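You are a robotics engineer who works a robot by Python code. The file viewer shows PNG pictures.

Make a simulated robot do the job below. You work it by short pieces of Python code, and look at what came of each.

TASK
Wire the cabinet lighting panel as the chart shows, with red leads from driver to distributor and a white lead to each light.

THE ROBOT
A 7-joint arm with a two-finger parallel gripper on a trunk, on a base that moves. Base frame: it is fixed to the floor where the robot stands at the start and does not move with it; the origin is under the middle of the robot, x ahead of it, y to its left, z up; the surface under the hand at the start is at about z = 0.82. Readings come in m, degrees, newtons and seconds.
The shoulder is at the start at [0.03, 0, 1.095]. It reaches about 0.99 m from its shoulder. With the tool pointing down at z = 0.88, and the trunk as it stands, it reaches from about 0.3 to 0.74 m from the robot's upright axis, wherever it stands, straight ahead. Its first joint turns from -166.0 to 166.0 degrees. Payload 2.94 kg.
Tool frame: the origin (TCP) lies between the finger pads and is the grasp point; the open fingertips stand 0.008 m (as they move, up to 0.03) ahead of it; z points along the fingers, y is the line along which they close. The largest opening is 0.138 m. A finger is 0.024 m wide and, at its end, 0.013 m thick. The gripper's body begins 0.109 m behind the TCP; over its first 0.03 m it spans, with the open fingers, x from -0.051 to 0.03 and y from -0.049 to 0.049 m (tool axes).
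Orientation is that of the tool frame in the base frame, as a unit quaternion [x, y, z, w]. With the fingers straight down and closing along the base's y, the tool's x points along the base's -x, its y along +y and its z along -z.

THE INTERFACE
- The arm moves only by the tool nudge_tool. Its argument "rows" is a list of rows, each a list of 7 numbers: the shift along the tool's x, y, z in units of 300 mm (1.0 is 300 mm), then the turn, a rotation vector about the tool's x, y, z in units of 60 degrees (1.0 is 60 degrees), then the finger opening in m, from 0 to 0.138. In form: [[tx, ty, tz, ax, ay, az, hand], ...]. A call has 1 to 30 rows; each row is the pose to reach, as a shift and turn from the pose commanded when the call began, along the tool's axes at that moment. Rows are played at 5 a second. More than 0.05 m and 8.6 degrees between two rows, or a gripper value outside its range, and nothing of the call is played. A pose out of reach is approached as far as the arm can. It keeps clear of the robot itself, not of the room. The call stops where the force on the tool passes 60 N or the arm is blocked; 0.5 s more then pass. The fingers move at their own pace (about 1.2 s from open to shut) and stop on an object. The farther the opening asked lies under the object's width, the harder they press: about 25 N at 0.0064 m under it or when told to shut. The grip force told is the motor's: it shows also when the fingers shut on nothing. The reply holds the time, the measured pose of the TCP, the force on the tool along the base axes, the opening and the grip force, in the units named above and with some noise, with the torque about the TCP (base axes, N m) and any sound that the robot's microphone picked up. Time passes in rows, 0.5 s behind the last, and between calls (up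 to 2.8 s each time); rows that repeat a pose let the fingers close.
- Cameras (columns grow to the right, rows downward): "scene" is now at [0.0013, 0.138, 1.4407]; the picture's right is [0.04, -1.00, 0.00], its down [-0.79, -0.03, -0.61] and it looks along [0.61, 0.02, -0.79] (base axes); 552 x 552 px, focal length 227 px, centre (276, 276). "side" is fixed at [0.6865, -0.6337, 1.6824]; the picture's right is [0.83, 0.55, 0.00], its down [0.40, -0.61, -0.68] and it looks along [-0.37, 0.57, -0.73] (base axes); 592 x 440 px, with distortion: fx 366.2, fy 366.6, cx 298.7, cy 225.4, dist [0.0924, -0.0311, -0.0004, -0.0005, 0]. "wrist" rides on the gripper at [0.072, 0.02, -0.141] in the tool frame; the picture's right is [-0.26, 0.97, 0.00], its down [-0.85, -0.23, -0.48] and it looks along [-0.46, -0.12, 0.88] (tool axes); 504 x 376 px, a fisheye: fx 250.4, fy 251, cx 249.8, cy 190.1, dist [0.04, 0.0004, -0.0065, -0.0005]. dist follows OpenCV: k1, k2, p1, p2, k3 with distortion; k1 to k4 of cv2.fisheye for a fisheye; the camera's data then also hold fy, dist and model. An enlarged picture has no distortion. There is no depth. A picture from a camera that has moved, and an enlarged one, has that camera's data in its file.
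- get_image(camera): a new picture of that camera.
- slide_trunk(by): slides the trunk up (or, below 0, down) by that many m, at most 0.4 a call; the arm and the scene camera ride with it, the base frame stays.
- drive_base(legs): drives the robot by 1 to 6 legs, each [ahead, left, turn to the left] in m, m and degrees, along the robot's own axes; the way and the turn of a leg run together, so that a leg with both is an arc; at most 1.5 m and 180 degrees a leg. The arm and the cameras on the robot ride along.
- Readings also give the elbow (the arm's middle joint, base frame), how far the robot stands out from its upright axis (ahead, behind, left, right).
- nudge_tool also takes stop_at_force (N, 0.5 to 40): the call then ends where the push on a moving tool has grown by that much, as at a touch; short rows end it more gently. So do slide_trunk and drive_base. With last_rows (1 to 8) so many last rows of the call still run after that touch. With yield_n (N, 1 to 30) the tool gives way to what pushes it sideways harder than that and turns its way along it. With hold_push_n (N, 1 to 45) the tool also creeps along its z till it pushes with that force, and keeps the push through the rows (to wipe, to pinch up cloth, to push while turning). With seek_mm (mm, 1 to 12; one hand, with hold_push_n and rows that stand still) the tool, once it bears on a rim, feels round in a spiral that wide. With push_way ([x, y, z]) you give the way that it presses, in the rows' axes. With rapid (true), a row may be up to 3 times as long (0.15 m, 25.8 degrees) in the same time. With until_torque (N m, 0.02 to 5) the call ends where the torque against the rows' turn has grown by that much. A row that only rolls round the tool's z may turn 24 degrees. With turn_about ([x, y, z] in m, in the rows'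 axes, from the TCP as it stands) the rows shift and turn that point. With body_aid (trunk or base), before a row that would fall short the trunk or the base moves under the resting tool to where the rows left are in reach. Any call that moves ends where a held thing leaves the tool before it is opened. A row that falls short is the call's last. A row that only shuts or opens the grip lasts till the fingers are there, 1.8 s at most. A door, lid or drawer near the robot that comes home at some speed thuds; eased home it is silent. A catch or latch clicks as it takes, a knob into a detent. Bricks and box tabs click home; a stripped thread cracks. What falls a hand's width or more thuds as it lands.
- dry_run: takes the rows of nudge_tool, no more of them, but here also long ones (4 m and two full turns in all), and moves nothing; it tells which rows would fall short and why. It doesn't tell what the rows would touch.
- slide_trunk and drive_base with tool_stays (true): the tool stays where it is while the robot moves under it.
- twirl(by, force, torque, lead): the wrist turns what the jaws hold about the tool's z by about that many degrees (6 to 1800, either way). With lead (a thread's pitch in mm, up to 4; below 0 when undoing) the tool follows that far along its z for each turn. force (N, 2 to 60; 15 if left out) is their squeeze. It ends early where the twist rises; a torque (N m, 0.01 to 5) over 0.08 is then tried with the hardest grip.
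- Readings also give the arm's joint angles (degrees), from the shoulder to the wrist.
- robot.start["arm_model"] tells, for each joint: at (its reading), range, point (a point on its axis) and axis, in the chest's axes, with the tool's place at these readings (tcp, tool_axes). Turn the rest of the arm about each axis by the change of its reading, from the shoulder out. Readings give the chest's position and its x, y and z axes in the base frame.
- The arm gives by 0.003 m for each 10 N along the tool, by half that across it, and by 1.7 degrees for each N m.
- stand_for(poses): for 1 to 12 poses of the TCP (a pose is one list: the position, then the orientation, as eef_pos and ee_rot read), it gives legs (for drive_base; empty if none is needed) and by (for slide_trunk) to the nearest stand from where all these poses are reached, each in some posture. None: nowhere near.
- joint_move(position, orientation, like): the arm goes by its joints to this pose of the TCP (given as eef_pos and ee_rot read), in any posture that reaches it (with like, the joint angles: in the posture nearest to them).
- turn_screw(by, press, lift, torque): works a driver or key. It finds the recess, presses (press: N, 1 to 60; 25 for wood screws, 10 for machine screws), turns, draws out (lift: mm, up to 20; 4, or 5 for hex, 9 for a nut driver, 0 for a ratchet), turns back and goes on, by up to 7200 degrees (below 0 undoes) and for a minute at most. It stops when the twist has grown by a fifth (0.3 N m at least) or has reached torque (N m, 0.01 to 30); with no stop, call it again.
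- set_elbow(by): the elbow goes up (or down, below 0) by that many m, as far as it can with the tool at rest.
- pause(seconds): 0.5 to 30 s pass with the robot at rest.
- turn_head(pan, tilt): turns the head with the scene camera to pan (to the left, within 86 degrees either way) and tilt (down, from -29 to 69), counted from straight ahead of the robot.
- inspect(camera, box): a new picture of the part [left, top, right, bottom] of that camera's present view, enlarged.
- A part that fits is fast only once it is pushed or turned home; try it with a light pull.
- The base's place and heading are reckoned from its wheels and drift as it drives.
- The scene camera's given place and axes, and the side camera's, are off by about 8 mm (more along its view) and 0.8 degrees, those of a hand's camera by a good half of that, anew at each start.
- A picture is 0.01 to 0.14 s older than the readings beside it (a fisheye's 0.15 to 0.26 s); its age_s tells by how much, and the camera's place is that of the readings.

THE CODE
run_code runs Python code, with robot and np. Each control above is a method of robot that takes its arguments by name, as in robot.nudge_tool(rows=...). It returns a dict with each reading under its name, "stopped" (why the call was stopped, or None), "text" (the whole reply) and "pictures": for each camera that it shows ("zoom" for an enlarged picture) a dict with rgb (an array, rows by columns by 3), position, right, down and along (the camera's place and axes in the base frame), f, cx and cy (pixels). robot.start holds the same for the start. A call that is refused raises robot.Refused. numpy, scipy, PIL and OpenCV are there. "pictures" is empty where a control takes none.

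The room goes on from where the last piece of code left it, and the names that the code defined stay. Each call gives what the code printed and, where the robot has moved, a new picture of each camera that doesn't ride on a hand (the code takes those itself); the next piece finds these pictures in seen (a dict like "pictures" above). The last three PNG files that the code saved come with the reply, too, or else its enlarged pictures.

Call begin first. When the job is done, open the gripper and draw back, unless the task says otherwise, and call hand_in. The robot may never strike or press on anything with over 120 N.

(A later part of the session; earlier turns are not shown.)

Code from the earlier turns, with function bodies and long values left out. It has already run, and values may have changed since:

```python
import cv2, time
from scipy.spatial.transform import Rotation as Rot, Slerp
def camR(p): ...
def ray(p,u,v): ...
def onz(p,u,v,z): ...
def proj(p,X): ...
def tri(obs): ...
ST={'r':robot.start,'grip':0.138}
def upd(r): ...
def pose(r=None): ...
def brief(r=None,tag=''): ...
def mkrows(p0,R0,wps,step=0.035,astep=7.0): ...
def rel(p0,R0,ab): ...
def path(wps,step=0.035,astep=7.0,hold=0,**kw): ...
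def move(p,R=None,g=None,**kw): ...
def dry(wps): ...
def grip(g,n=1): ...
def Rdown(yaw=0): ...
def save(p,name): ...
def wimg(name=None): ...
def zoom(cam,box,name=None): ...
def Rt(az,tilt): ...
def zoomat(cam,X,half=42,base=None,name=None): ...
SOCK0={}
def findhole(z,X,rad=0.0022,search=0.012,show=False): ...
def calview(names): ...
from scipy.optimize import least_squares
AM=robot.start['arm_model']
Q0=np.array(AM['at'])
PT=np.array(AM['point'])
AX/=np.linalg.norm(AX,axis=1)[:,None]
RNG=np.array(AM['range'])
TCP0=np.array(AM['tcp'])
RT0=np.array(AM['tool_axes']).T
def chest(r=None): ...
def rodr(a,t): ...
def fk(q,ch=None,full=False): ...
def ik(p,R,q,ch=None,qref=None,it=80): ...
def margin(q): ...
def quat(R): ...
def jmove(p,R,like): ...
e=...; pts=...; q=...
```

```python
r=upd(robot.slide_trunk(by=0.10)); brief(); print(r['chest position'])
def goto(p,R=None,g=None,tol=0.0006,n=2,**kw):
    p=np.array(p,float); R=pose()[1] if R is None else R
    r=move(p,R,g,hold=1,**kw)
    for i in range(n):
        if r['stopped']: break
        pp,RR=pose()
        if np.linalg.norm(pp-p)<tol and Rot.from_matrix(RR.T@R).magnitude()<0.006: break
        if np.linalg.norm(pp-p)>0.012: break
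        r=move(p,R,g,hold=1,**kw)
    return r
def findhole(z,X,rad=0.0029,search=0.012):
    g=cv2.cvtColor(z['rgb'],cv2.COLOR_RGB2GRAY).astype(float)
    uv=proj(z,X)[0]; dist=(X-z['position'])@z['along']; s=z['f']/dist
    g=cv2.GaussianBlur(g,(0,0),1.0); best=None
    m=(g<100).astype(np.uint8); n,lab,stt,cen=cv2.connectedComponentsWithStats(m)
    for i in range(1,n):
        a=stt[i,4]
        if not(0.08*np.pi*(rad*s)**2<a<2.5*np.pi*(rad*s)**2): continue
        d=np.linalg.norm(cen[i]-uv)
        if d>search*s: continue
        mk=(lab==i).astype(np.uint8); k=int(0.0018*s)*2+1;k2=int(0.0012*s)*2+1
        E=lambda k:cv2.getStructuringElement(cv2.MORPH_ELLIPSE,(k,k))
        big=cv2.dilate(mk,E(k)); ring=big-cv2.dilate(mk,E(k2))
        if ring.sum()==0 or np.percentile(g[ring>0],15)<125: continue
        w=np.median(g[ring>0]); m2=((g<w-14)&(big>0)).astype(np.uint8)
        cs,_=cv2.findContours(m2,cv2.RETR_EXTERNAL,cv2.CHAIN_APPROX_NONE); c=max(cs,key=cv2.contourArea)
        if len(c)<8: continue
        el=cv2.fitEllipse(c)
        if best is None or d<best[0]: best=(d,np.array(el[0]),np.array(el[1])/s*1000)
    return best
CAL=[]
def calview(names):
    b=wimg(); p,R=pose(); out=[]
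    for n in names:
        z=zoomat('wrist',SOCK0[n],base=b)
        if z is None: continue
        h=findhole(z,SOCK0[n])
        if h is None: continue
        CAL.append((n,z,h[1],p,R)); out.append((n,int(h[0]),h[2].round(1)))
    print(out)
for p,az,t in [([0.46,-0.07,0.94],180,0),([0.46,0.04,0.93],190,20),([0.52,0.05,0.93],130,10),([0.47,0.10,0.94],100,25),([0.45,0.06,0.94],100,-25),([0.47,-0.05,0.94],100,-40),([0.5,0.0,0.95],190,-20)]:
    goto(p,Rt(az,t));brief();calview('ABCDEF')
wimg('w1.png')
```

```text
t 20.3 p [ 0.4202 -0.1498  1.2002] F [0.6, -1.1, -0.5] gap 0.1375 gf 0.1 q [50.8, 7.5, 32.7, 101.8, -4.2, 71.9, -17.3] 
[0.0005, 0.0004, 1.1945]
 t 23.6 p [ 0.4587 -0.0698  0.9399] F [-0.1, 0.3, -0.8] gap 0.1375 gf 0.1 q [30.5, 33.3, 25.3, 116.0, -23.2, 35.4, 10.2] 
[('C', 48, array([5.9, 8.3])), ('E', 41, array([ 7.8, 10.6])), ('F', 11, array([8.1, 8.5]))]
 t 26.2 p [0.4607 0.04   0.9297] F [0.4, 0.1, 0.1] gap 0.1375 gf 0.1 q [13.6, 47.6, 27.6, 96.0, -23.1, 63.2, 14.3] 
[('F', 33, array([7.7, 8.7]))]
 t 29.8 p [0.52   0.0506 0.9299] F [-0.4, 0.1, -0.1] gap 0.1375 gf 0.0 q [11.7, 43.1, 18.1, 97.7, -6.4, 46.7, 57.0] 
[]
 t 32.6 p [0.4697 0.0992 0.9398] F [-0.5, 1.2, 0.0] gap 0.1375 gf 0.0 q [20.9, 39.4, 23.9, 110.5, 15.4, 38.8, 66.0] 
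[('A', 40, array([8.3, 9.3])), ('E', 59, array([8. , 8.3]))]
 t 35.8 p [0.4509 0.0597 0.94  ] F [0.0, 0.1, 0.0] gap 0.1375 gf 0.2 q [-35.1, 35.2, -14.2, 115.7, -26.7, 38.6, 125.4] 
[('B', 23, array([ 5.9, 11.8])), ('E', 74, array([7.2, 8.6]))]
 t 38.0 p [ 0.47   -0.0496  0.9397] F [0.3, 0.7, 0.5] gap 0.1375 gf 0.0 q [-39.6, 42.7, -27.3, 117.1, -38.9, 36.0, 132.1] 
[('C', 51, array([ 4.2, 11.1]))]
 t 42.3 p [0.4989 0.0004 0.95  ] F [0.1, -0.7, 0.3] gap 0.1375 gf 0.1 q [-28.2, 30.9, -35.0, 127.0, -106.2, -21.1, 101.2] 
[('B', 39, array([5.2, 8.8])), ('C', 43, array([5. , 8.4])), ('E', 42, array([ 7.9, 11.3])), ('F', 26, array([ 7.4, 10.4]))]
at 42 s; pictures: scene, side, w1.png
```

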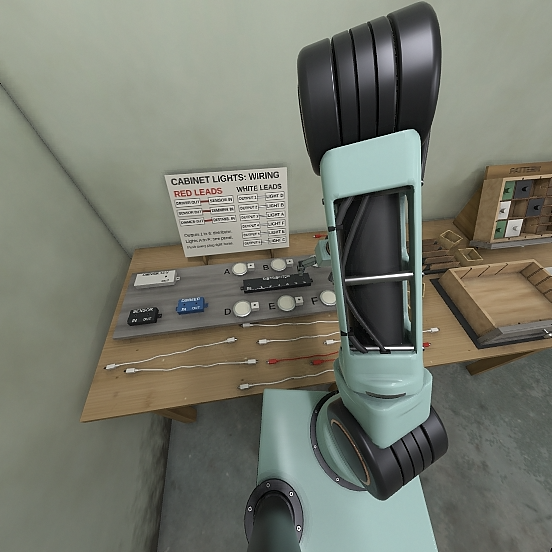

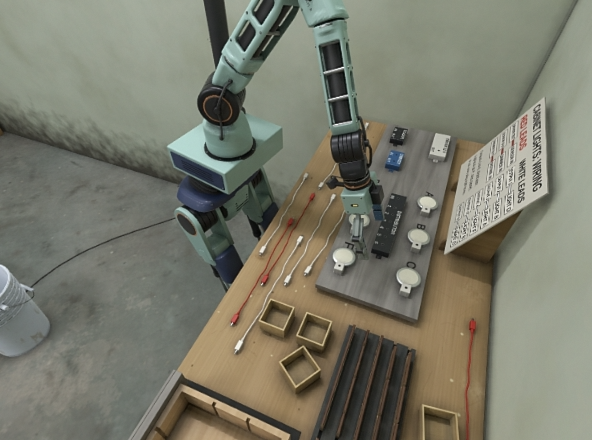

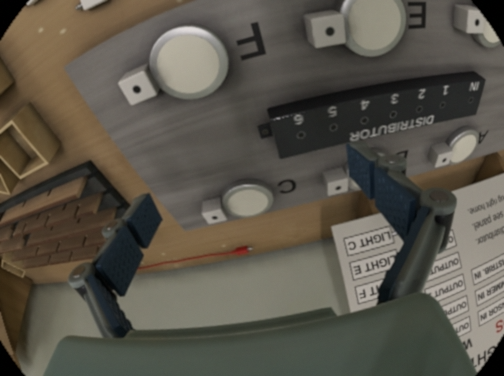

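```python
def montage(ims,name,cols=4,size=250):
    ims=[cv2.resize(i,(size,int(size*i.shape[0]/i.shape[1])),interpolation=cv2.INTER_AREA) for i in ims]
    h=max(i.shape[0] for i in ims); rows=(len(ims)+cols-1)//cols
    M=np.zeros((rows*h,cols*size,3),np.uint8)
    for k,i in enumerate(ims): M[(k//cols)*h:(k//cols)*h+i.shape[0],(k%cols)*size:(k%cols+1)*size]=i
    save(M,name)
def mark(z,uvs,col=(255,0,0)):
    im=(z['rgb'] if isinstance(z,dict) else z).copy()
    for uv in np.atleast_2d(uvs): cv2.drawMarker(im,(int(round(uv[0])),int(round(uv[1]))),col,cv2.MARKER_CROSS,14,1)
    return im
montage([mark(c[1],c[2]) for c in CAL],'m.png',cols=5,size=220)
def corr(z,x):
    # x: offset of camera in its own axes (3) and small turn (3)
    z=dict(z);R=camR(z);z['position']=np.array(z['position'])+R@x[:3];R=R@Rot.from_rotvec(x[3:6]).as_matrix()
    z['right'],z['down'],z['along']=R.T;return z
def fitcal(CAL,verbose=True):
    names=sorted(set(c[0] for c in CAL))
    def res(x):
        o=[]
        for n,z,uv,p,R in CAL:
            X=x[6+3*names.index(n):9+3*names.index(n)]; oo,d=ray(corr(z,x),*uv); v=X-oo; o+=list((v-d*(v@d))*1000)
        zs=x[8::3]; o+=list((zs-zs.mean())*1000)
        return np.r_[o,x[:3]/0.005*0.5,x[3:6]/0.009*0.5]
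    s=least_squares(res,np.r_[np.zeros(6),np.concatenate([SOCK0[n] for n in names])],loss='soft_l1',x_scale=0.001)
    if verbose:
        print('cam',s.x[:3]*1000,np.degrees(s.x[3:6]))
        for i,n in enumerate(names): print(n,s.x[6+3*i:9+3*i])
        print([(c[0],round(float(v),2)) for c,v in zip(CAL,np.linalg.norm(s.fun[:3*len(CAL)].reshape(-1,3),axis=1))])
    return s.x[:6],{n:s.x[6+3*i:9+3*i] for i,n in enumerate(names)}
XC,SS=fitcal(CAL)
```

```text
cam [ 1.2842 -2.2881  1.8709] [-0.0938 -0.0381 -0.2749]
A [0.5676 0.2573 0.8722]
B [0.5972 0.1059 0.8721]
C [ 0.6276 -0.0456  0.8727]
E [0.4226 0.0725 0.8719]
F [ 0.4518 -0.0785  0.8721]
[('C', 0.55), ('E', 0.69), ('F', 0.44), ('F', 0.79), ('A', 0.0), ('E', 0.88), ('B', 0.29), ('E', 0.22), ('C', 0.92), ('B', 0.23), ('C', 0.45), ('E', 0.77), ('F', 1.05)]
at 42 s; pictures: m.png
```

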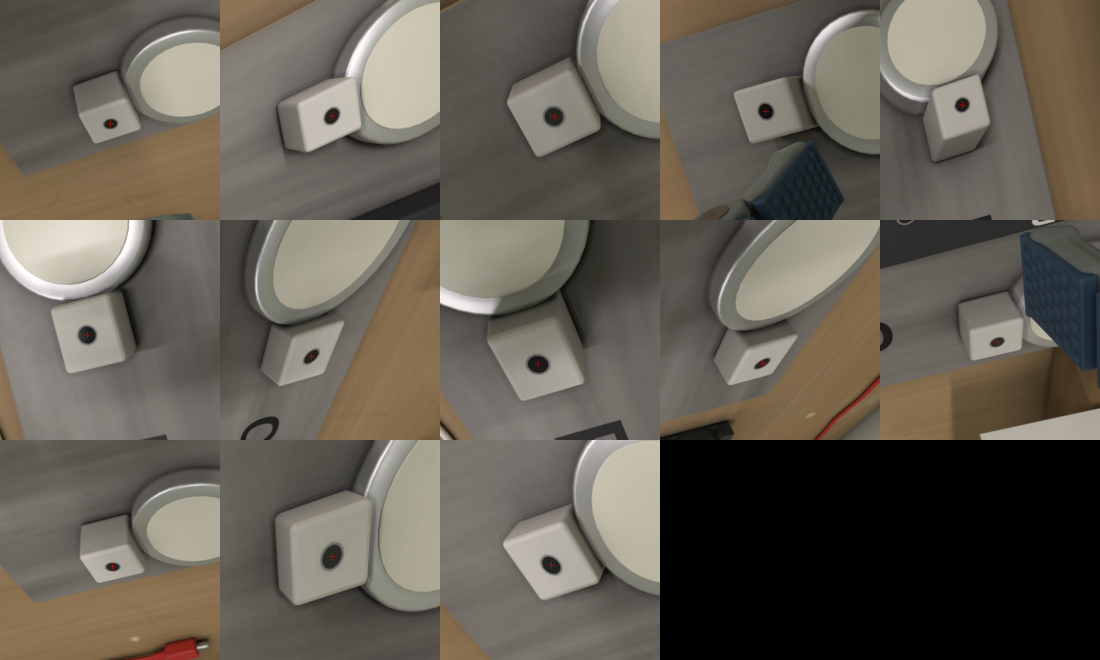

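```python
SOCK0.update(SS); SOCK0['D']=SS['E']+(SS['E']-SS['F'])
PY=np.degrees(np.arctan2(*( (SS['A']-SS['C'])[[0,1]]*[-1,1])));print('panel yaw',PY)
EX=np.array([np.cos(np.radians(PY)),np.sin(np.radians(PY)),0]);EY=np.array([-EX[1],EX[0],0]);EZ=np.array([0,0,1.])
def ortho(z,C,half=0.015,res=0.0001,right=(0,-1,0),up=(1,0,0),hv=None):
    right=np.array(right,float);up=np.array(up,float);C=np.array(C,float)
    n=int(round(half/res)); m=n if hv is None else int(round(hv/res))
    a,b=np.meshgrid(np.arange(-n,n+1)*res,np.arange(-m,m+1)*res)
    X=C+a[...,None]*right-b[...,None]*up
    uv=proj(z,X.reshape(-1,3)).reshape(2*m+1,2*n+1,2).astype(np.float32)
    im=cv2.remap(z['rgb'],uv[...,0],uv[...,1],cv2.INTER_CUBIC)
    return im,(lambda u,v:C+(u-n)*res*right-(v-m)*res*up)
def ringfind(z,X,search=0.005,dark=False):
    res=0.0001; im,f=ortho(z,X,search+0.006,res)
    g=cv2.GaussianBlur(cv2.cvtColor(im,cv2.COLOR_RGB2GRAY).astype(np.float32),(0,0),1.0)
    yy,xx=np.mgrid[-55:56,-55:56];rr=np.hypot(xx,yy)*res*1000
    if dark: T=np.where((rr>3.3)&(rr<4.0),1.,0)
    else: T=np.where(rr<3.25,0,np.where(rr<4.0,0.55,1.))
    T=cv2.GaussianBlur(T.astype(np.float32),(0,0),2.0)
    c=cv2.matchTemplate(g,T,cv2.TM_CCOEFF_NORMED); _,mx,_,loc=cv2.minMaxLoc(c)
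    u,v=loc[0]+55,loc[1]+55
    return f(u,v),mx,mark(im,[u,v])
b=corr(wimg(),XC)
for n,uv in {'6':(301,134),'5':(333,127),'4':(364,119),'3':(395,112),'2':(421,108),'1':(443,105),'IN':(472,100)}.items():
    SOCK0[n]=onz(b,*uv,0.872); print(n,SOCK0[n])
CAL2=[(n,z,uv,p,R) for n,z,uv,p,R in CAL]; IMS=[]
def calview2(names,search=0.005):
    b=corr(wimg(),XC); p,R=pose(); out=[]
    for n in names:
        X=SOCK0[n]; o=X-b['position']; o/=np.linalg.norm(o)
        if -o[2]<0.45 or o@b['along']<0.7: continue
        z=zoomat('wrist',X,base=b)
        if z is None: continue
        zc=corr(z,XC); Y,sc,im=ringfind(zc,X,search,dark=n not in 'ABCDEF')
        out.append((n,round(sc,2),((Y-X)*1000).round(1)[:2].tolist()))
        if sc>0.6: CAL2.append((n,z,proj(zc,Y)[0],p,R)); IMS.append(im)
    print(out)
ALL=['A','B','C','D','E','F','IN','1','2','3','4','5','6']
calview2(ALL)
for p,az,t in [([0.47,-0.05,0.94],100,-40),([0.47,0.0,0.94],100,-10),([0.50,0.12,0.94],100,25),([0.53,0.12,0.93],185,15)]:
    goto(p,Rt(az,t));brief();calview2(ALL)
montage(IMS,'m.png',cols=8,size=140)
```

```text
panel yaw 11.189958809877488
6 [0.5151 0.0537 0.872 ]
5 [0.5098 0.0844 0.872 ]
4 [0.5025 0.1152 0.872 ]
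3 [0.4953 0.1484 0.872 ]
2 [0.4905 0.1798 0.872 ]
1 [0.4861 0.2096 0.872 ]
IN [0.4773 0.2543 0.872 ]
[('A', 0.99, [0.0, -1.8]), ('B', 0.99, [0.4, -0.1]), ('C', 0.99, [-0.6, 0.0]), ('E', 1.0, [-0.7, -0.3]), ('F', 0.99, [-0.7, -0.7]), ('2', 0.94, [1.6, -1.8]), ('3', 0.95, [2.9, -1.3]), ('4', 0.95, [1.8, 0.9]), ('5', 0.95, [0.7, 0.7]), ('6', 0.95, [1.5, 0.2])]
 t 46.9 p [ 0.4713 -0.049   0.9395] F [0.2, 0.3, 0.2] gap 0.1375 gf 0.0 q [-37.7, 42.2, -25.0, 116.6, -40.6, 37.5, 133.4] 
[('C', 0.98, [-3.1, 2.3]), ('F', 0.99, [1.3, 1.2])]
 t 49.4 p [0.4691 0.0004 0.9387] F [0.6, 0.3, 0.1] gap 0.1375 gf 0.0 q [-8.6, 31.4, -2.7, 116.3, -16.1, 32.7, 100.1] 
[('C', 0.65, [5.5, -1.3]), ('E', 0.99, [-0.6, 1.0]), ('F', 0.99, [-0.9, 0.6]), ('5', 0.92, [0.7, 2.1]), ('6', 0.89, [1.4, 1.6])]
 t 52.2 p [0.5007 0.1199 0.9402] F [-0.1, 1.1, -0.4] gap 0.1375 gf 0.1 q [18.4, 42.5, 25.1, 104.2, 11.9, 40.7, 71.9] 
[('A', 0.99, [0.7, 2.1]), ('B', 0.55, [1.4, 2.5]), ('C', 0.3, [-0.3, 1.5]), ('D', 1.0, [-1.1, 2.0]), ('E', 1.0, [-0.6, 0.9]), ('F', 0.17, [-2.5, -0.3]), ('IN', 0.95, [0.6, 1.8]), ('1', 0.95, [0.6, 2.6]), ('2', 0.94, [2.2, 1.2]), ('3', 0.89, [3.6, 1.3]), ('4', 0.87, [2.6, 3.3]), ('5', 0.93, [1.5, 2.7]), ('6', 0.96, [2.4, 1.9])]
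 t 56.4 p [0.5301 0.1202 0.9304] F [0.1, -0.3, 0.4] gap 0.1375 gf 0.0 q [5.6, 54.0, 28.9, 81.1, -22.6, 66.2, 22.8] 
[('A', 0.27, [-1.5, 1.8]), ('B', 0.99, [3.2, 2.0]), ('C', 0.46, [-5.4, 5.2]), ('E', 0.99, [2.7, 1.2]), ('F', 0.99, [2.7, 0.5]), ('IN', 0.93, [3.5, 0.3]), ('1', 0.93, [3.2, 1.5]), ('2', 0.92, [4.9, 0.4]), ('3', 0.45, [5.5, 0.8]), ('4', 0.92, [5.0, 2.8]), ('5', 0.94, [3.8, 2.5]), ('6', 0.95, [4.6, 1.9])]
at 56 s; pictures: scene, side, m.png
```

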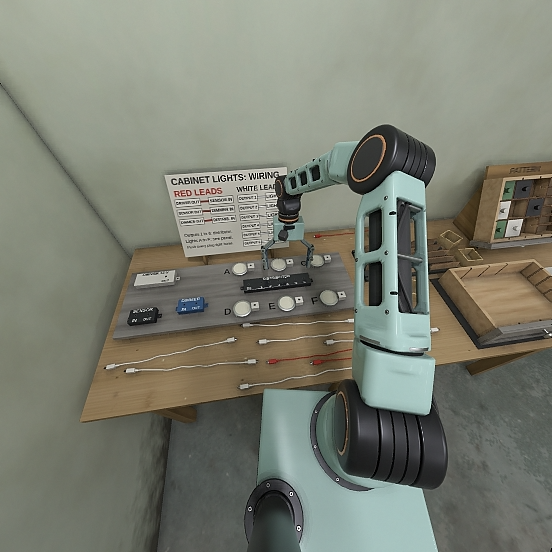

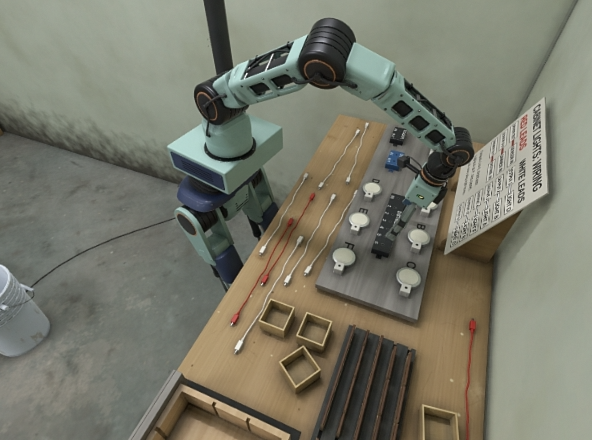

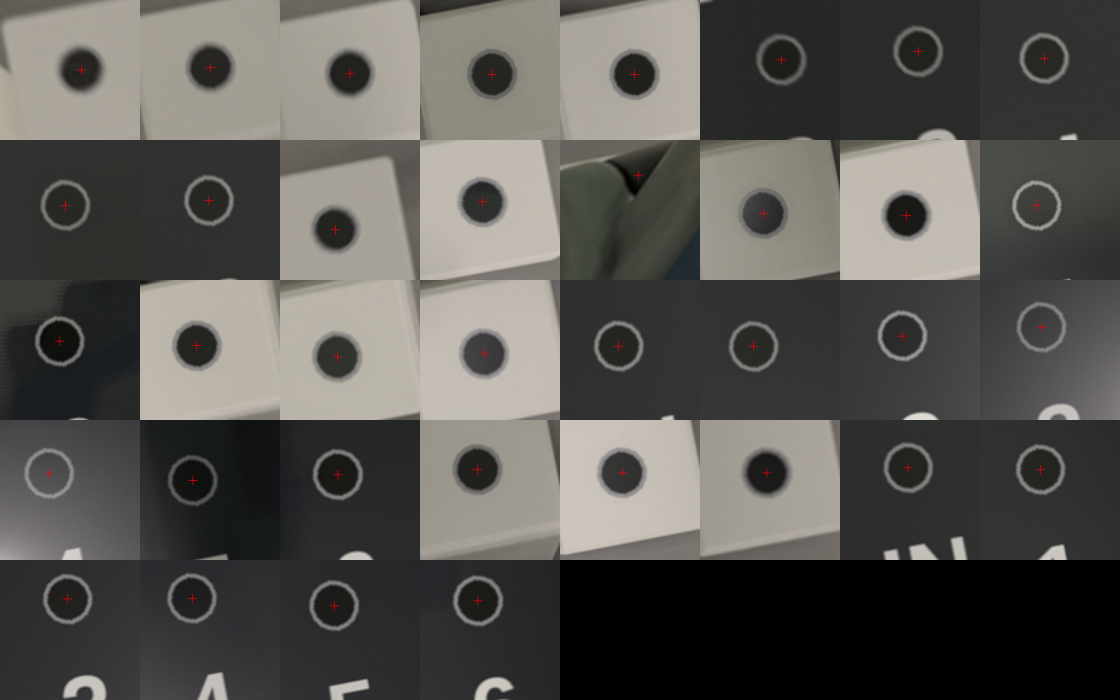

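```python
CAL2=[c for i,c in enumerate(CAL2) if i!=13+12]
IMS=[]
def calview2(names,search=0.007):
    b=corr(wimg(),XC); p,R=pose(); out=[]
    for n in names:
        X=SOCK0[n]; o=X-b['position']; o/=np.linalg.norm(o)
        if -o[2]<0.4 or o@b['along']<0.7: continue
        z=zoomat('wrist',X,base=b)
        if z is None: continue
        zc=corr(z,XC); Y,sc,im=ringfind(zc,X,search,dark=n not in 'ABCDEF')
        if sc>0.85: CAL2.append((n,z,proj(zc,Y)[0],p,R)); IMS.append(im); out.append((n,((Y-X)*1000).round(1)[:2].tolist()))
    print(out)
for p,az,t in [([0.50,0.14,0.94],240,20),([0.48,0.12,0.94],281,25),([0.48,0.17,0.94],281,-10),([0.47,0.17,0.93],281,-35),([0.42,0.14,0.92],281,-45)]:
    goto(p,Rt(az,t));brief();calview2(ALL)
XC,SS=fitcal(CAL2)
wimg('w1.png')
```

```text
t 59.7 p [0.5005 0.139  0.9394] F [1.0, -0.3, 0.1] gap 0.1375 gf 0.1 q [-0.1, 52.6, 34.9, 87.3, -40.5, 70.9, -10.4] 
[('A', [3.4, 1.8]), ('C', [2.6, 0.4]), ('E', [1.5, 0.2]), ('IN', [2.6, 1.1]), ('1', [2.4, 1.6]), ('2', [4.1, 0.1]), ('3', [5.4, 0.1]), ('4', [4.4, 2.1]), ('5', [3.2, 1.5]), ('6', [4.0, 0.7])]
 t 62.7 p [0.4787 0.1188 0.94  ] F [0.7, 0.4, -0.4] gap 0.1375 gf 0.0 q [-0.1, 46.3, 37.5, 105.0, -58.4, 63.4, -30.4] 
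[('A', [0.6, 3.0]), ('B', [1.5, 3.7]), ('C', [1.3, 5.4]), ('D', [-0.1, 0.3]), ('E', [1.7, 1.4]), ('1', [0.6, 2.3]), ('2', [2.4, 1.0]), ('3', [4.0, 1.4]), ('4', [3.2, 3.6]), ('5', [2.3, 3.5]), ('6', [3.3, 3.1])]
 t 65.6 p [0.4788 0.1719 0.9405] F [0.1, 0.0, -0.4] gap 0.1375 gf 0.0 q [25.2, 50.7, 54.4, 107.2, -42.8, 45.3, -52.0] 
[('A', [3.2, 2.8]), ('B', [2.2, 2.7]), ('D', [2.2, 2.1]), ('IN', [3.1, 2.1]), ('1', [2.7, 2.7]), ('2', [4.3, 1.3]), ('3', [5.4, 1.6]), ('4', [4.3, 3.7]), ('5', [2.9, 3.5])]
 t 67.4 p [0.47   0.1696 0.9298] F [0.0, -0.3, 0.0] gap 0.1375 gf 0.1 q [44.2, 67.3, 64.2, 108.3, -34.9, 41.0, -72.0] 
[('D', [0.9, 3.0]), ('IN', [2.4, 2.2]), ('1', [1.6, 2.7]), ('2', [2.8, 1.1]), ('3', [3.7, 1.1]), ('4', [2.2, 3.1])]
 t 69.8 p [0.421  0.1401 0.9207] F [0.4, 0.2, 0.4] gap 0.1375 gf 0.1 q [57.3, 75.0, 65.7, 115.3, -33.5, 40.8, -82.0] 
[('E', [1.5, 2.9]), ('2', [5.2, 4.9]), ('3', [6.4, 4.5]), ('4', [5.2, 5.9]), ('5', [3.9, 5.0])]
cam [ 0.7586 -3.1941  1.13  ] [-0.2078  0.1937  0.1872]
1 [0.488  0.2124 0.8712]
2 [0.4938 0.181  0.8715]
3 [0.4996 0.1494 0.8716]
4 [0.5057 0.1182 0.8714]
5 [0.5118 0.087  0.8715]
6 [0.5178 0.0554 0.8711]
A [0.5703 0.2595 0.8716]
B [0.599  0.1074 0.8716]
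C [ 0.6284 -0.0453  0.8717]
D [0.3937 0.2261 0.8716]
E [0.4229 0.0739 0.8715]
F [ 0.4514 -0.0783  0.8707]
IN [0.4799 0.2566 0.8714]
[('C', 1.08), ('E', 0.73), ('F', 0.85), ('F', 0.33), ('A', 1.48), ('E', 0.22), ('B', 1.45), ('E', 0.91), ('C', 2.55), ('B', 0.07), ('C', 0.67), ('E', 1.43), ('F', 1.12), ('A', 0.51), ('B', 0.12), ('C', 0.61), ('E', 1.38), ('F', 1.06), ('2', 0.62), ('3', 0.48), ('4', 0.6), ('5', 0.79), ('6', 0.63), ('C', 0.29), ('F', 2.35), ('E', 0.5), ('F', 0.38), ('5', 0.09), ('6', 0.2), ('A', 0.43), ('D', 0.58), ('E', 1.07), ('IN', 0.63), ('1', 0.7), ('2', 0.75), ('3', 0.83), ('4', 0.6), ('5', 0.3), ('6', 0.27), ('B', 1.38), ('E', 1.61), ('F', 1.18), ('IN', 1.21), ('1', 1.38), ('2', 1.55), ('4', 1.4), ('5', 1.22), ('6', 1.2), ('A', 1.48), ('C', 0.89), ('E', 0.85), ('IN', 0.19), ('1', 0.61), ('2', 0.86), ('3', 1.03), ('4', 1.11), ('5', 1.31), ('6', 1.32), ('A', 1.06), ('B', 0.92), ('C', 2.64), ('D', 1.36), ('E', 0.39), ('1', 0.93), ('2', 0.78), ('3', 0.31), ('4', 0.29), ('5', 0.26), ('6', 0.42), ('A', 0.38), ('B', 0.65), ('D', 0.89), ('IN', 0.15), ('1', 0.34), ('2', 0.49), ('3', 0.45), ('4', 0.25), ('5', 0.1), ('D', 0.51), ('IN', 0.81), ('1', 0.89), ('2', 1.17), ('3', 1.26), ('4', 1.72), ('E', 0.78), ('2', 1.07), ('3', 1.04), ('4', 0.94), ('5', 0.67)]
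at 70 s; pictures: scene, side, w1.png
```

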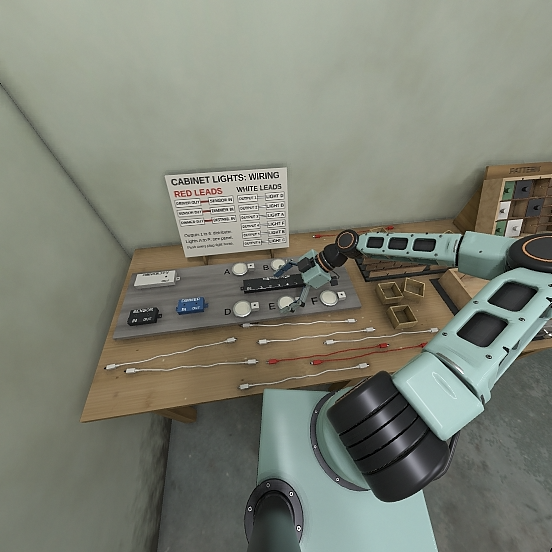

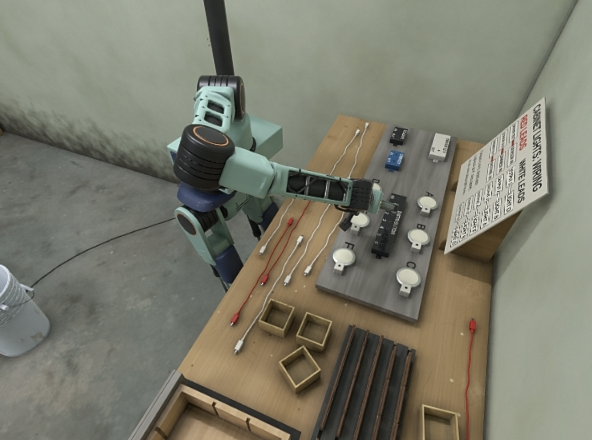

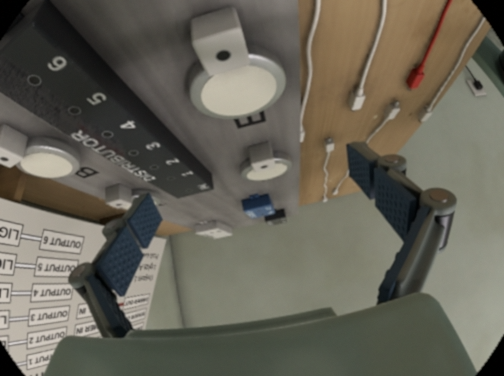

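```python
SOCK=dict(SS)
def wz(X,half=42,name=None):
    b=corr(wimg(),XC); z=zoomat('wrist',X,half=half,base=b,name=name); return None if z is None else corr(z,XC)
path([([0.42,0.12,0.98],Rt(281,-30)),([0.40,0.10,0.98],Rt(230,0)),([0.33,0.14,0.95],Rt(150,15))])
X=np.array([0.2852,0.189,0.83])
goto([0.30,0.15,0.90],Rt(101,30),0.08);brief()
za=wz(X,name='z1.png');wimg('w1.png')
goto([0.32,0.18,0.90],Rt(170,-5),0.08);brief()
zb=wz(X,name='z2.png')
```

```text
t 77.9 p [0.3011 0.1488 0.9001] F [-1.2, -0.6, 0.3] gap 0.0805 gf 0.1 q [34.4, 41.1, 39.8, 141.1, 21.7, 12.1, 56.9] 
 t 81.7 p [0.3212 0.1791 0.8988] F [0.1, -0.4, 0.1] gap 0.0805 gf 0.2 q [-33.4, 27.6, 1.0, 136.8, -17.9, 12.7, 61.4]
at 82 s; pictures: scene, side, z1.png, w1.png, z2.png
```

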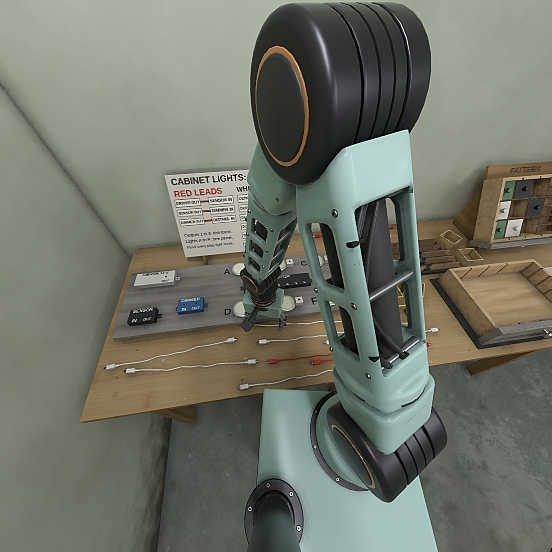

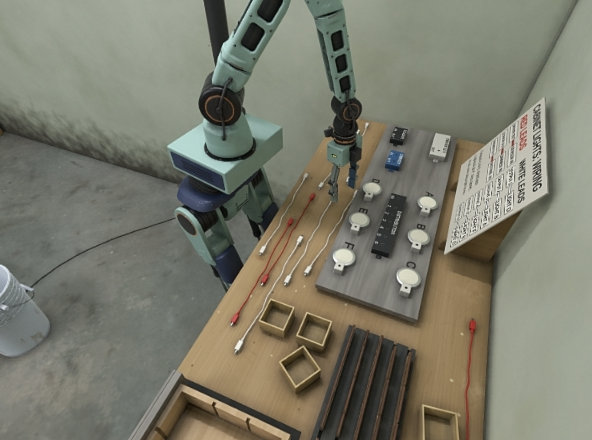

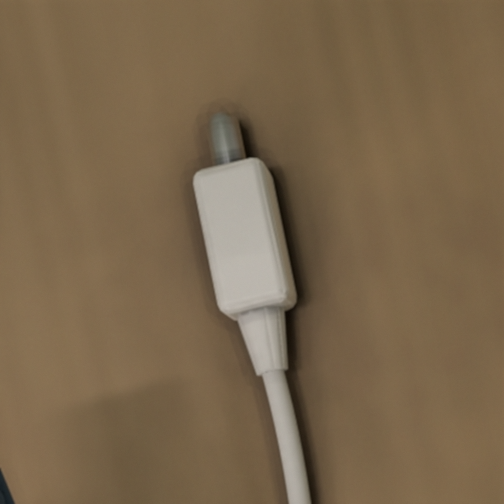

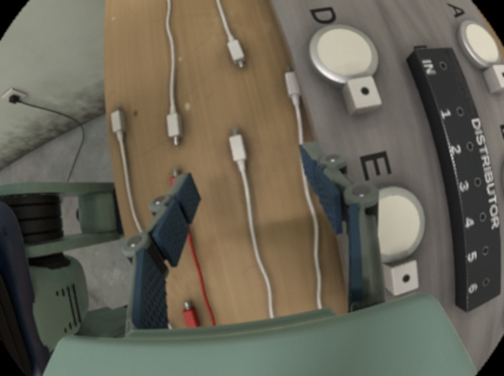

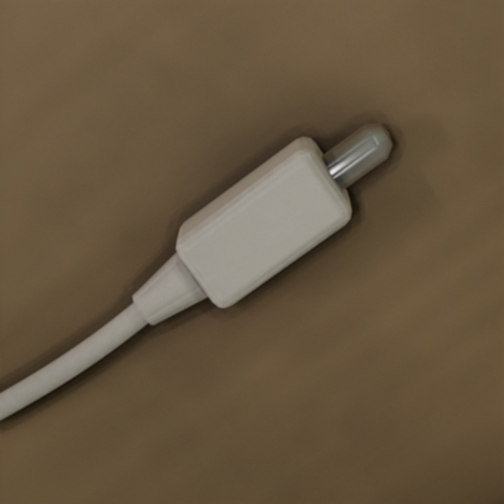

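```python
tip,e=tri([(za,222,110),(zb,390,131)]);print('tip',tip,e)
be,e=tri([(za,272,372),(zb,140,309)]);print('bootend',be,e,np.linalg.norm(tip-be))
d=(tip-be);d[2]=0;d/=np.linalg.norm(d);n=np.cross(EZ,d)
zc=(tip[2]+be[2])/2
ims=[]
for z in (za,zb):
    for h in (0,0.006):
        C=(tip+be)/2;C[2]=zc+h
        im,f=ortho(z,C,0.03,0.0001,right=d,up=n,hv=0.014)
        for k in range(0,601,50): im[::4,k]=(0,255,0)
        for k in range(40,281,50): im[k,::4]=(0,255,0)
        ims.append(im)
montage(ims,'m.png',cols=2,size=601)
```

```text
tip [0.2792 0.2138 0.8238] [0.0009, 0.0009]
bootend [0.2856 0.1705 0.8256] [0.0008, 0.0008] 0.04381397014836406
at 82 s; pictures: m.png
```

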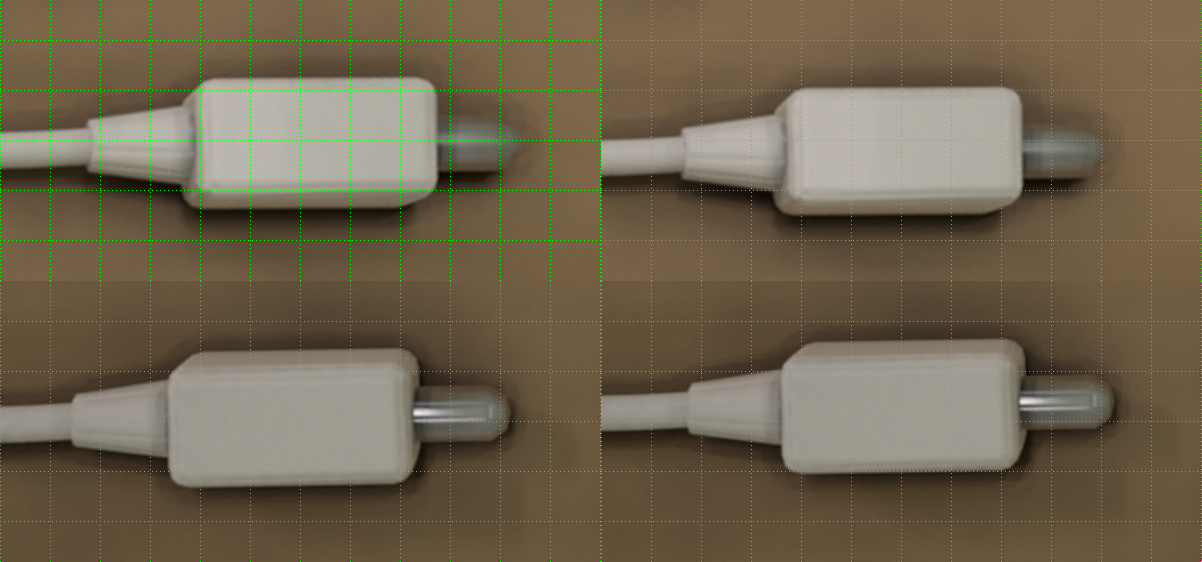

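```python
path([([0.33,0.15,0.94],Rt(170,5),0.012),([0.375,-0.175,0.95],Rt(101,0),0.012)],hold=2);brief()
p=corr(wimg('w1.png'),XC)
T=np.array([0.385,-0.20,0.82])
save(mark(p,proj(p,[T+EX*a+EY*b for a in(-0.02,0.02) for b in (-0.013,0.013)])),'w1.png')
zf=zoom('wrist',[205,125,295,192],'z1.png'); zf=corr(zf,XC); PF=pose()
```

```text
t 84.7 p [ 0.3723 -0.1756  0.9474] F [-0.3, -1.3, -0.4] gap 0.0119 gf 0.0 q [24.1, 25.0, -4.0, 125.4, 4.0, 29.9, 47.8]
at 85 s; pictures: scene, side, w1.png, z1.png
```

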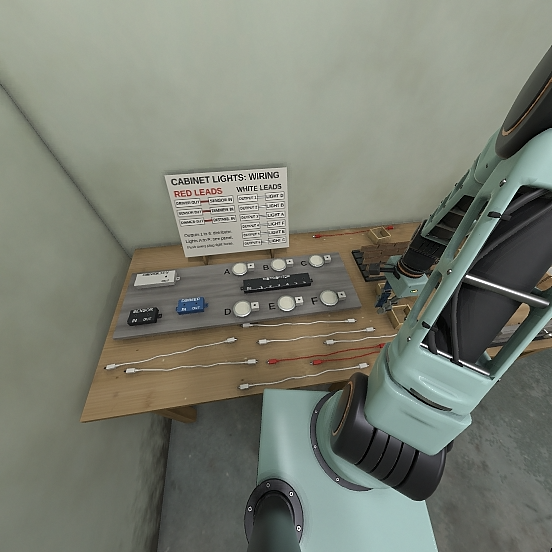

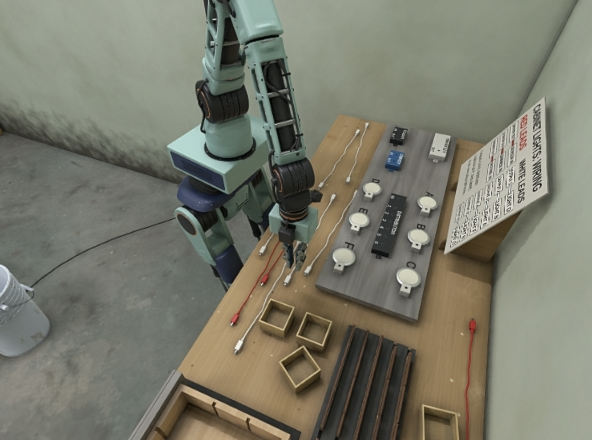

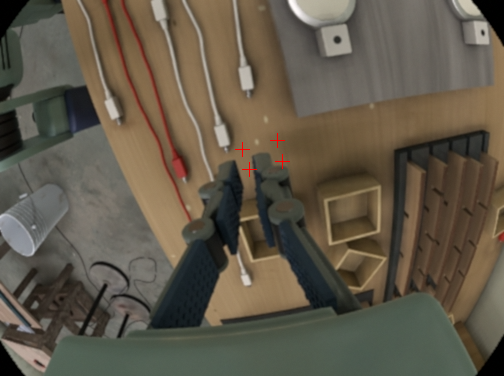

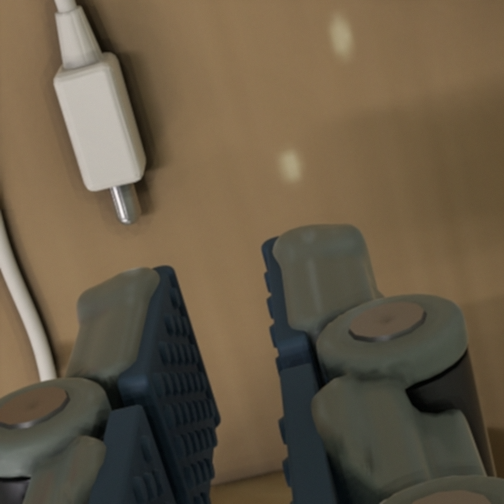

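```python
def totool(z,P=None):
    p,R=P or pose(); z=dict(z); z['position']=R.T@(z['position']-p)
    for k in('right','down','along'): z[k]=R.T@z[k]
    return z
zt=totool(zf,PF); print('cam in tool',zt['position'])
def onplane(z,u,v,ax,val):
    o,d=ray(z,u,v); return o+d*(val-o[ax])/d[ax]
print('left tip',onplane(zt,173,267,0,0.012),'right tip',onplane(zt,263,243,0,0.012))
goto([0.387,-0.185,0.865],Rt(101,0));brief()
r=move([0.387,-0.185,0.825],step=0.002,stop_at_force=3);brief();print(r['text'])
r=upd(robot.pause(seconds=0.6));brief()
move(pose()[0]+[0,0,0.08]);brief()
```

```text
cam in tool [ 0.0741  0.0192 -0.1398]
left tip [ 0.012  -0.0074  0.0263] right tip [0.012  0.0048 0.0265]
 t 87.2 p [ 0.3882 -0.1853  0.8647] F [0.2, 0.1, 0.6] gap 0.0119 gf 0.2 q [24.5, 38.8, -3.2, 121.5, 5.5, 19.7, 46.9] 
STOPPED stopped in row 10: the force on the tool changed by as much as was asked; the commanded pose now lies on the row's line, as far along as the tool got
 t 89.7 p [ 0.3882 -0.1856  0.8481] F [-0.1, -0.9, 0.9] gap 0.0119 gf 0.0 q [24.7, 41.3, -2.9, 121.0, 5.8, 17.7, 46.6] STOP:stopped in row 10: the force on the tool changed by as much as was asked; the commanded pose now lies on the row's line, as far along as the tool got
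time_s: 89.7
eef_pos: [0.3882, -0.1856, 0.8481]
ee_rot: [0.636, 0.772, -0.001, 0.001]
contact_force: [-0.1, -0.9, 0.9]
ft_torque: [-0.02, -0.01, 0.0]
finger_gap: 0.0119
finger_force: 0.0
joint angles: [24.7, 41.3, -2.9, 121.0, 5.8, 17.7, 46.6]
elbow: [0.2675, -0.1134, 1.4449]
joints allow a turn about the tool's z of: [180.0, -280.0]
trunk travel left (down, up): [-0.415, 0.038]
robot x, y, heading: [0.0019, -0.0018, -0.0]
stands out: [0.44, 0.283, 0.283, 0.283]
chest position: [-0.0002, 0.0005, 1.1935]
chest axes: [[1.0, 0.0, 0.0001], [0.0, 1.0, 0.0], [-0.0001, 0.0, 1.0]]
head pan, tilt: [2.1, 52.2]
stopped in row 10: the force on the tool changed by as much as was asked; the commanded pose now lies on the row's line, as far along as the tool got
 t 90.3 p [ 0.3881 -0.1856  0.8481] F [0.0, 0.3, -0.1] gap 0.0119 gf 0.0 q [24.7, 41.3, -2.9, 121.0, 5.8, 17.7, 46.6] 
 t 91.4 p [ 0.3878 -0.1863  0.9281] F [0.2, 0.2, 0.3] gap 0.0119 gf 0.2 q [23.6, 29.5, -4.6, 122.2, 5.4, 28.3, 46.6]
at 91 s; pictures: scene, side
```

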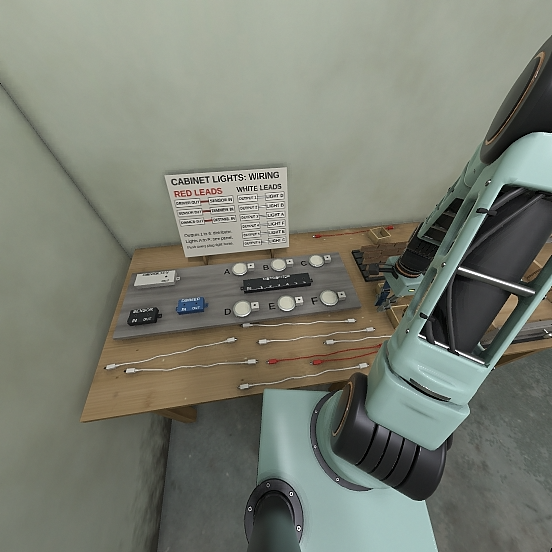

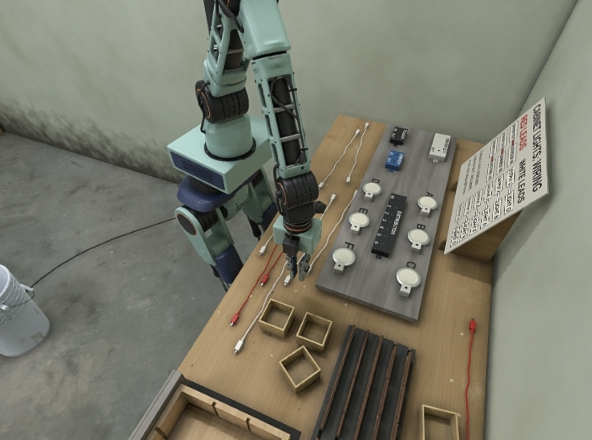

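```python
TIP=0.027; YM=-0.0013; ZT=0.8208
move([0.45,-0.15,1.08],Rt(101,0),0.04)
upd(robot.slide_trunk(by=-0.07));brief()
def lean(R,axis,deg): return Rot.from_rotvec(np.array(axis)*np.radians(deg)).as_matrix()@R
R3=lean(Rt(101,15),EY,-20); print(R3[:,2])
print(dry([([0.72,-0.10,0.97],R3)]))
goto([0.72,-0.10,0.97],R3);brief()
b=corr(wimg('w1.png'),XC)
za=wz([0.80,-0.035,0.826],name='z1.png')
zz=wz([0.85,-0.30,0.826],half=80,name='z2.png')
```

```text
t 94.2 p [ 0.4496 -0.1505  1.0104] F [0.9, -0.4, -0.3] gap 0.0399 gf 0.0 q [15.3, 17.7, -5.2, 108.2, 2.1, 54.2, 57.5] 
[ 0.2746  0.3182 -0.9074]
every row is in reach
 t 97.7 p [ 0.7197 -0.0993  0.969 ] F [0.7, -0.7, 0.1] gap 0.0399 gf 0.1 q [19.7, 52.6, 5.5, 60.3, 21.7, 58.4, 49.4]
at 98 s; pictures: scene, side, w1.png, z1.png, z2.png
```

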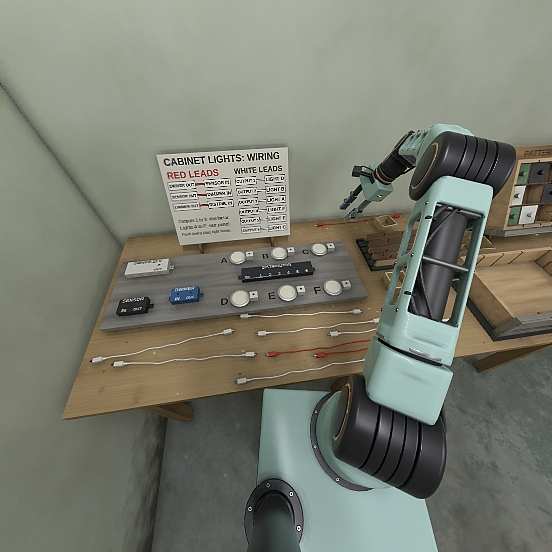

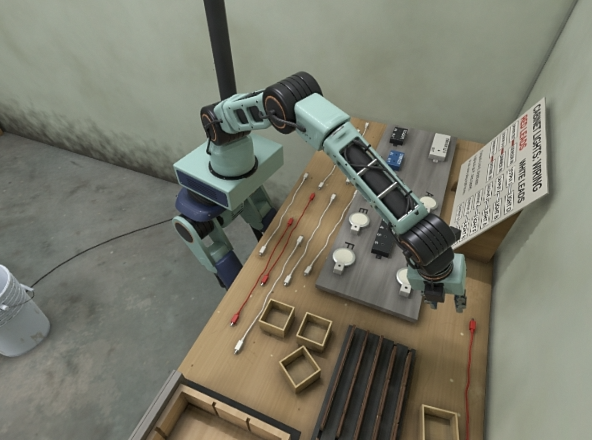

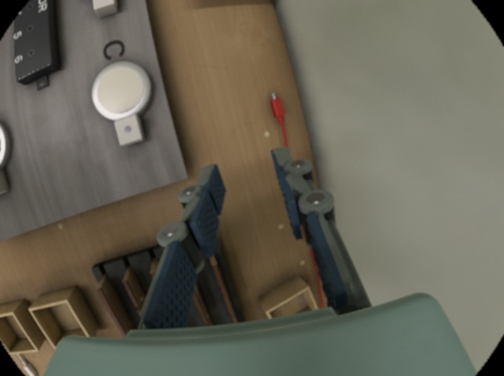

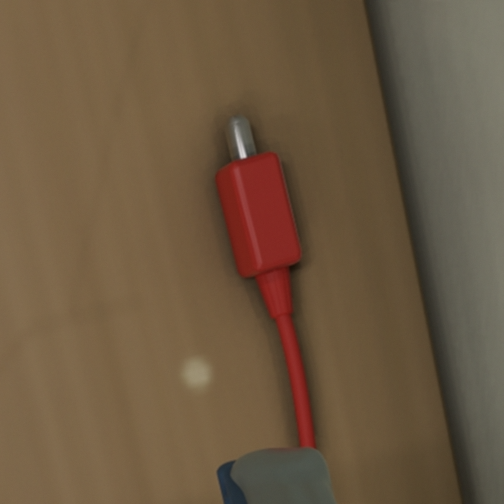

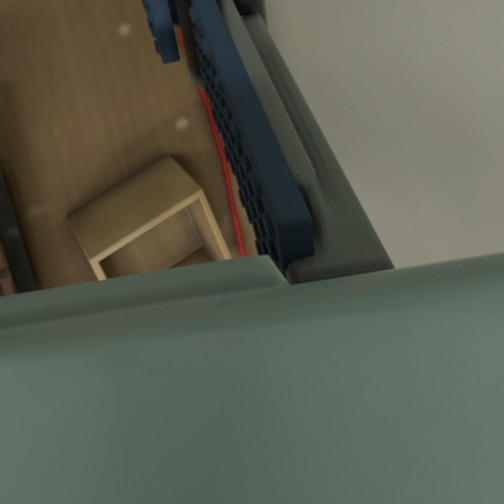

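```python
from scipy.optimize import minimize
def plugmodel(L=0.024,W=0.012,H=0.011,r=0.0013):
    sph=np.array([[np.cos(a)*np.cos(b),np.sin(a)*np.cos(b),np.sin(b)] for a in np.radians(np.arange(0,360,30)) for b in np.radians([-90,-60,-30,0,30,60,90])])
    body=[]
    for sx in(-1,1):
        for sy in(-1,1):
            for sz in(-1,1):
                s=np.array([sx,sy,sz]); c=np.array([-L/2,0,0])+s*(np.array([L,W,H])/2-r)
                body+=list(c+r*sph[(sph*s>=-1e-6).all(1)])
    th=np.radians(np.arange(0,360,20)); circ=lambda u,rr:np.c_[np.full(len(th),u),rr*np.cos(th),rr*np.sin(th)]
    return dict(body=np.array(body),boot=np.vstack([circ(-L,0.004),circ(-L-0.010,0.0026)]),pin=np.vstack([circ(0,0.00275),circ(0.008,0.00275),circ(0.0097,0.0014)]))
PM=plugmodel()
def hull(z,P,Rp,pts): return cv2.convexHull(proj(z,P+pts@Rp.T).astype(np.float32))[:,0]
def sil(z,P,Rp,parts=('body','boot'),pm=None):
    pm=pm or PM; m=np.zeros(z['rgb'].shape[:2],np.uint8)
    for k in parts: cv2.fillConvexPoly(m,np.round(hull(z,P,Rp,pm[k])*16).astype(np.int32),255,cv2.LINE_8,4)
    return m
def overlay(z,P,Rp,pm=None,im=None):
    pm=pm or PM; im=z['rgb'].copy() if im is None else im
    for k in pm: cv2.polylines(im,[np.round(hull(z,P,Rp,pm[k])*16).astype(np.int32)],True,(0,255,0),1,cv2.LINE_AA,4)
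    return im
def Rplug(yaw,pitch=0,roll=0): return Rot.from_euler('ZYX',[yaw,pitch,roll],degrees=True).as_matrix()
def fgmap(z,m,k=7):
    lab=cv2.cvtColor(cv2.GaussianBlur(z['rgb'],(0,0),0.8),cv2.COLOR_RGB2LAB).astype(np.int32)
    idx=(lab[...,0]//8)*64*64+(lab[...,1]//4)*64+lab[...,2]//4
    E=lambda k:cv2.getStructuringElement(cv2.MORPH_ELLIPSE,(k,k))
    fg=cv2.erode(m,E(k))>0; bg=(cv2.dilate(m,E(61))>0)&(cv2.dilate(m,E(k))==0)
    from scipy.ndimage import gaussian_filter
    hs=[gaussian_filter(np.bincount(idx[s],minlength=32*64*64).reshape(32,64,64).astype(np.float32),(1.2,0.6,0.6)).ravel()/max(1,s.sum()) for s in(fg,bg)]
    return ((hs[0]-hs[1])/(hs[0]+hs[1]+1e-7))[idx].astype(np.float32)
def fitsil(zs,x0,posefn,steps,iters=3,prior=None):
    x=np.array(x0,float);steps=np.array(steps,float)
    for it in range(iters):
        P,Rp,pm=posefn(x); Fs=[fgmap(z,sil(z,P,Rp,pm=pm),9 if it==0 else 5) for z in zs]
        A=sum((sil(z,P,Rp,pm=pm)>0).sum() for z in zs)
        def cost(y):
            P,Rp,pm=posefn(y*steps); c=-sum(F[sil(z,P,Rp,pm=pm)>0].sum() for z,F in zip(zs,Fs))/A
            return c+(prior(y*steps) if prior else 0)
        y=x/steps; s=minimize(cost,y,method='Nelder-Mead',options=dict(initial_simplex=np.vstack([y,y+np.eye(len(y))]),xatol=0.03,fatol=1e-4,maxfev=120*len(y)))
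        x=s.x*steps
    return x,-s.fun
def coarse(z,X,yaw,col):
    res=0.0002; im,f=ortho(z,X,0.035,res); hsv=cv2.cvtColor(im,cv2.COLOR_RGB2HSV).astype(int); I=im.astype(int)
    if col=='red': m=(I[...,0]>2.0*I[...,1])&(I[...,0]>45)
    else:
        v=hsv[...,2]; m=(hsv[...,1]<60)&(v>np.median(v[v>0])*1.12)
    m=cv2.morphologyEx(m.astype(np.uint8),cv2.MORPH_OPEN,cv2.getStructuringElement(cv2.MORPH_ELLIPSE,(43,43)))
    n,lab,stt,cen=cv2.connectedComponentsWithStats(m); best=None
    for i in range(1,n):
        a=stt[i,4]*res*res*1e6
        if not 150<a<560: continue
        d=np.linalg.norm(f(*cen[i])-X)
        if best is None or d<best[0]: best=(d,i)
    if best is None: return None
    ys,xs=np.nonzero(lab==best[1]); C=f(xs.mean(),ys.mean()); w,v=np.linalg.eigh(np.cov(xs,ys)); d=f(xs.mean()+v[0,1],ys.mean()+v[1,1])-C; d/=np.linalg.norm(d)
    if d@Rplug(yaw)[:,0]<0: d=-d
    return C+d*0.0125,np.degrees(np.arctan2(d[1],d[0]))
P,yaw=coarse(zb,np.array([0.282,0.19,0.826]),101,'white');print(P,yaw)
x,s=fitsil([zb],[*P[:2],yaw,0.012,0.011,0.024],lambda x:(np.array([x[0],x[1],0.826]),Rplug(x[2]),plugmodel(x[5],x[3],x[4])),[0.001,0.001,2,0.001,0.001,0.001]);print(x,s)
i1=overlay(zb,np.array([x[0],x[1],0.826]),Rplug(x[2]),plugmodel(x[5],x[3],x[4]))
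P,yaw=coarse(za,np.array([0.80,-0.035,0.826]),101,'red');print(P,yaw)
x,s=fitsil([za],[*P[:2],yaw,0.012,0.011,0.024],lambda x:(np.array([x[0],x[1],0.826]),Rplug(x[2]),plugmodel(x[5],x[3],x[4])),[0.001,0.001,2,0.001,0.001,0.001]);print(x,s)
i2=overlay(za,np.array([x[0],x[1],0.826]),Rplug(x[2]),plugmodel(x[5],x[3],x[4]))
montage([i1,i2],'m.png',2,504)
print('table back edge',onz(za,370,20,0.82),onz(za,455,470,0.82))
```

```text
[0.2799 0.2035 0.826 ] 99.25378481595133
[ 0.2798  0.2029 99.3161  0.0113  0.0122  0.0229] 0.9028911278621927
[ 0.8016 -0.0137  0.826 ] 101.61211059440957
[  0.8013  -0.0138 102.4446   0.0103   0.0124   0.023 ] 0.9105715677425631
table back edge [0.8355 0.017  0.82  ] [ 0.8536 -0.0837  0.82  ]
at 98 s; pictures: m.png
```

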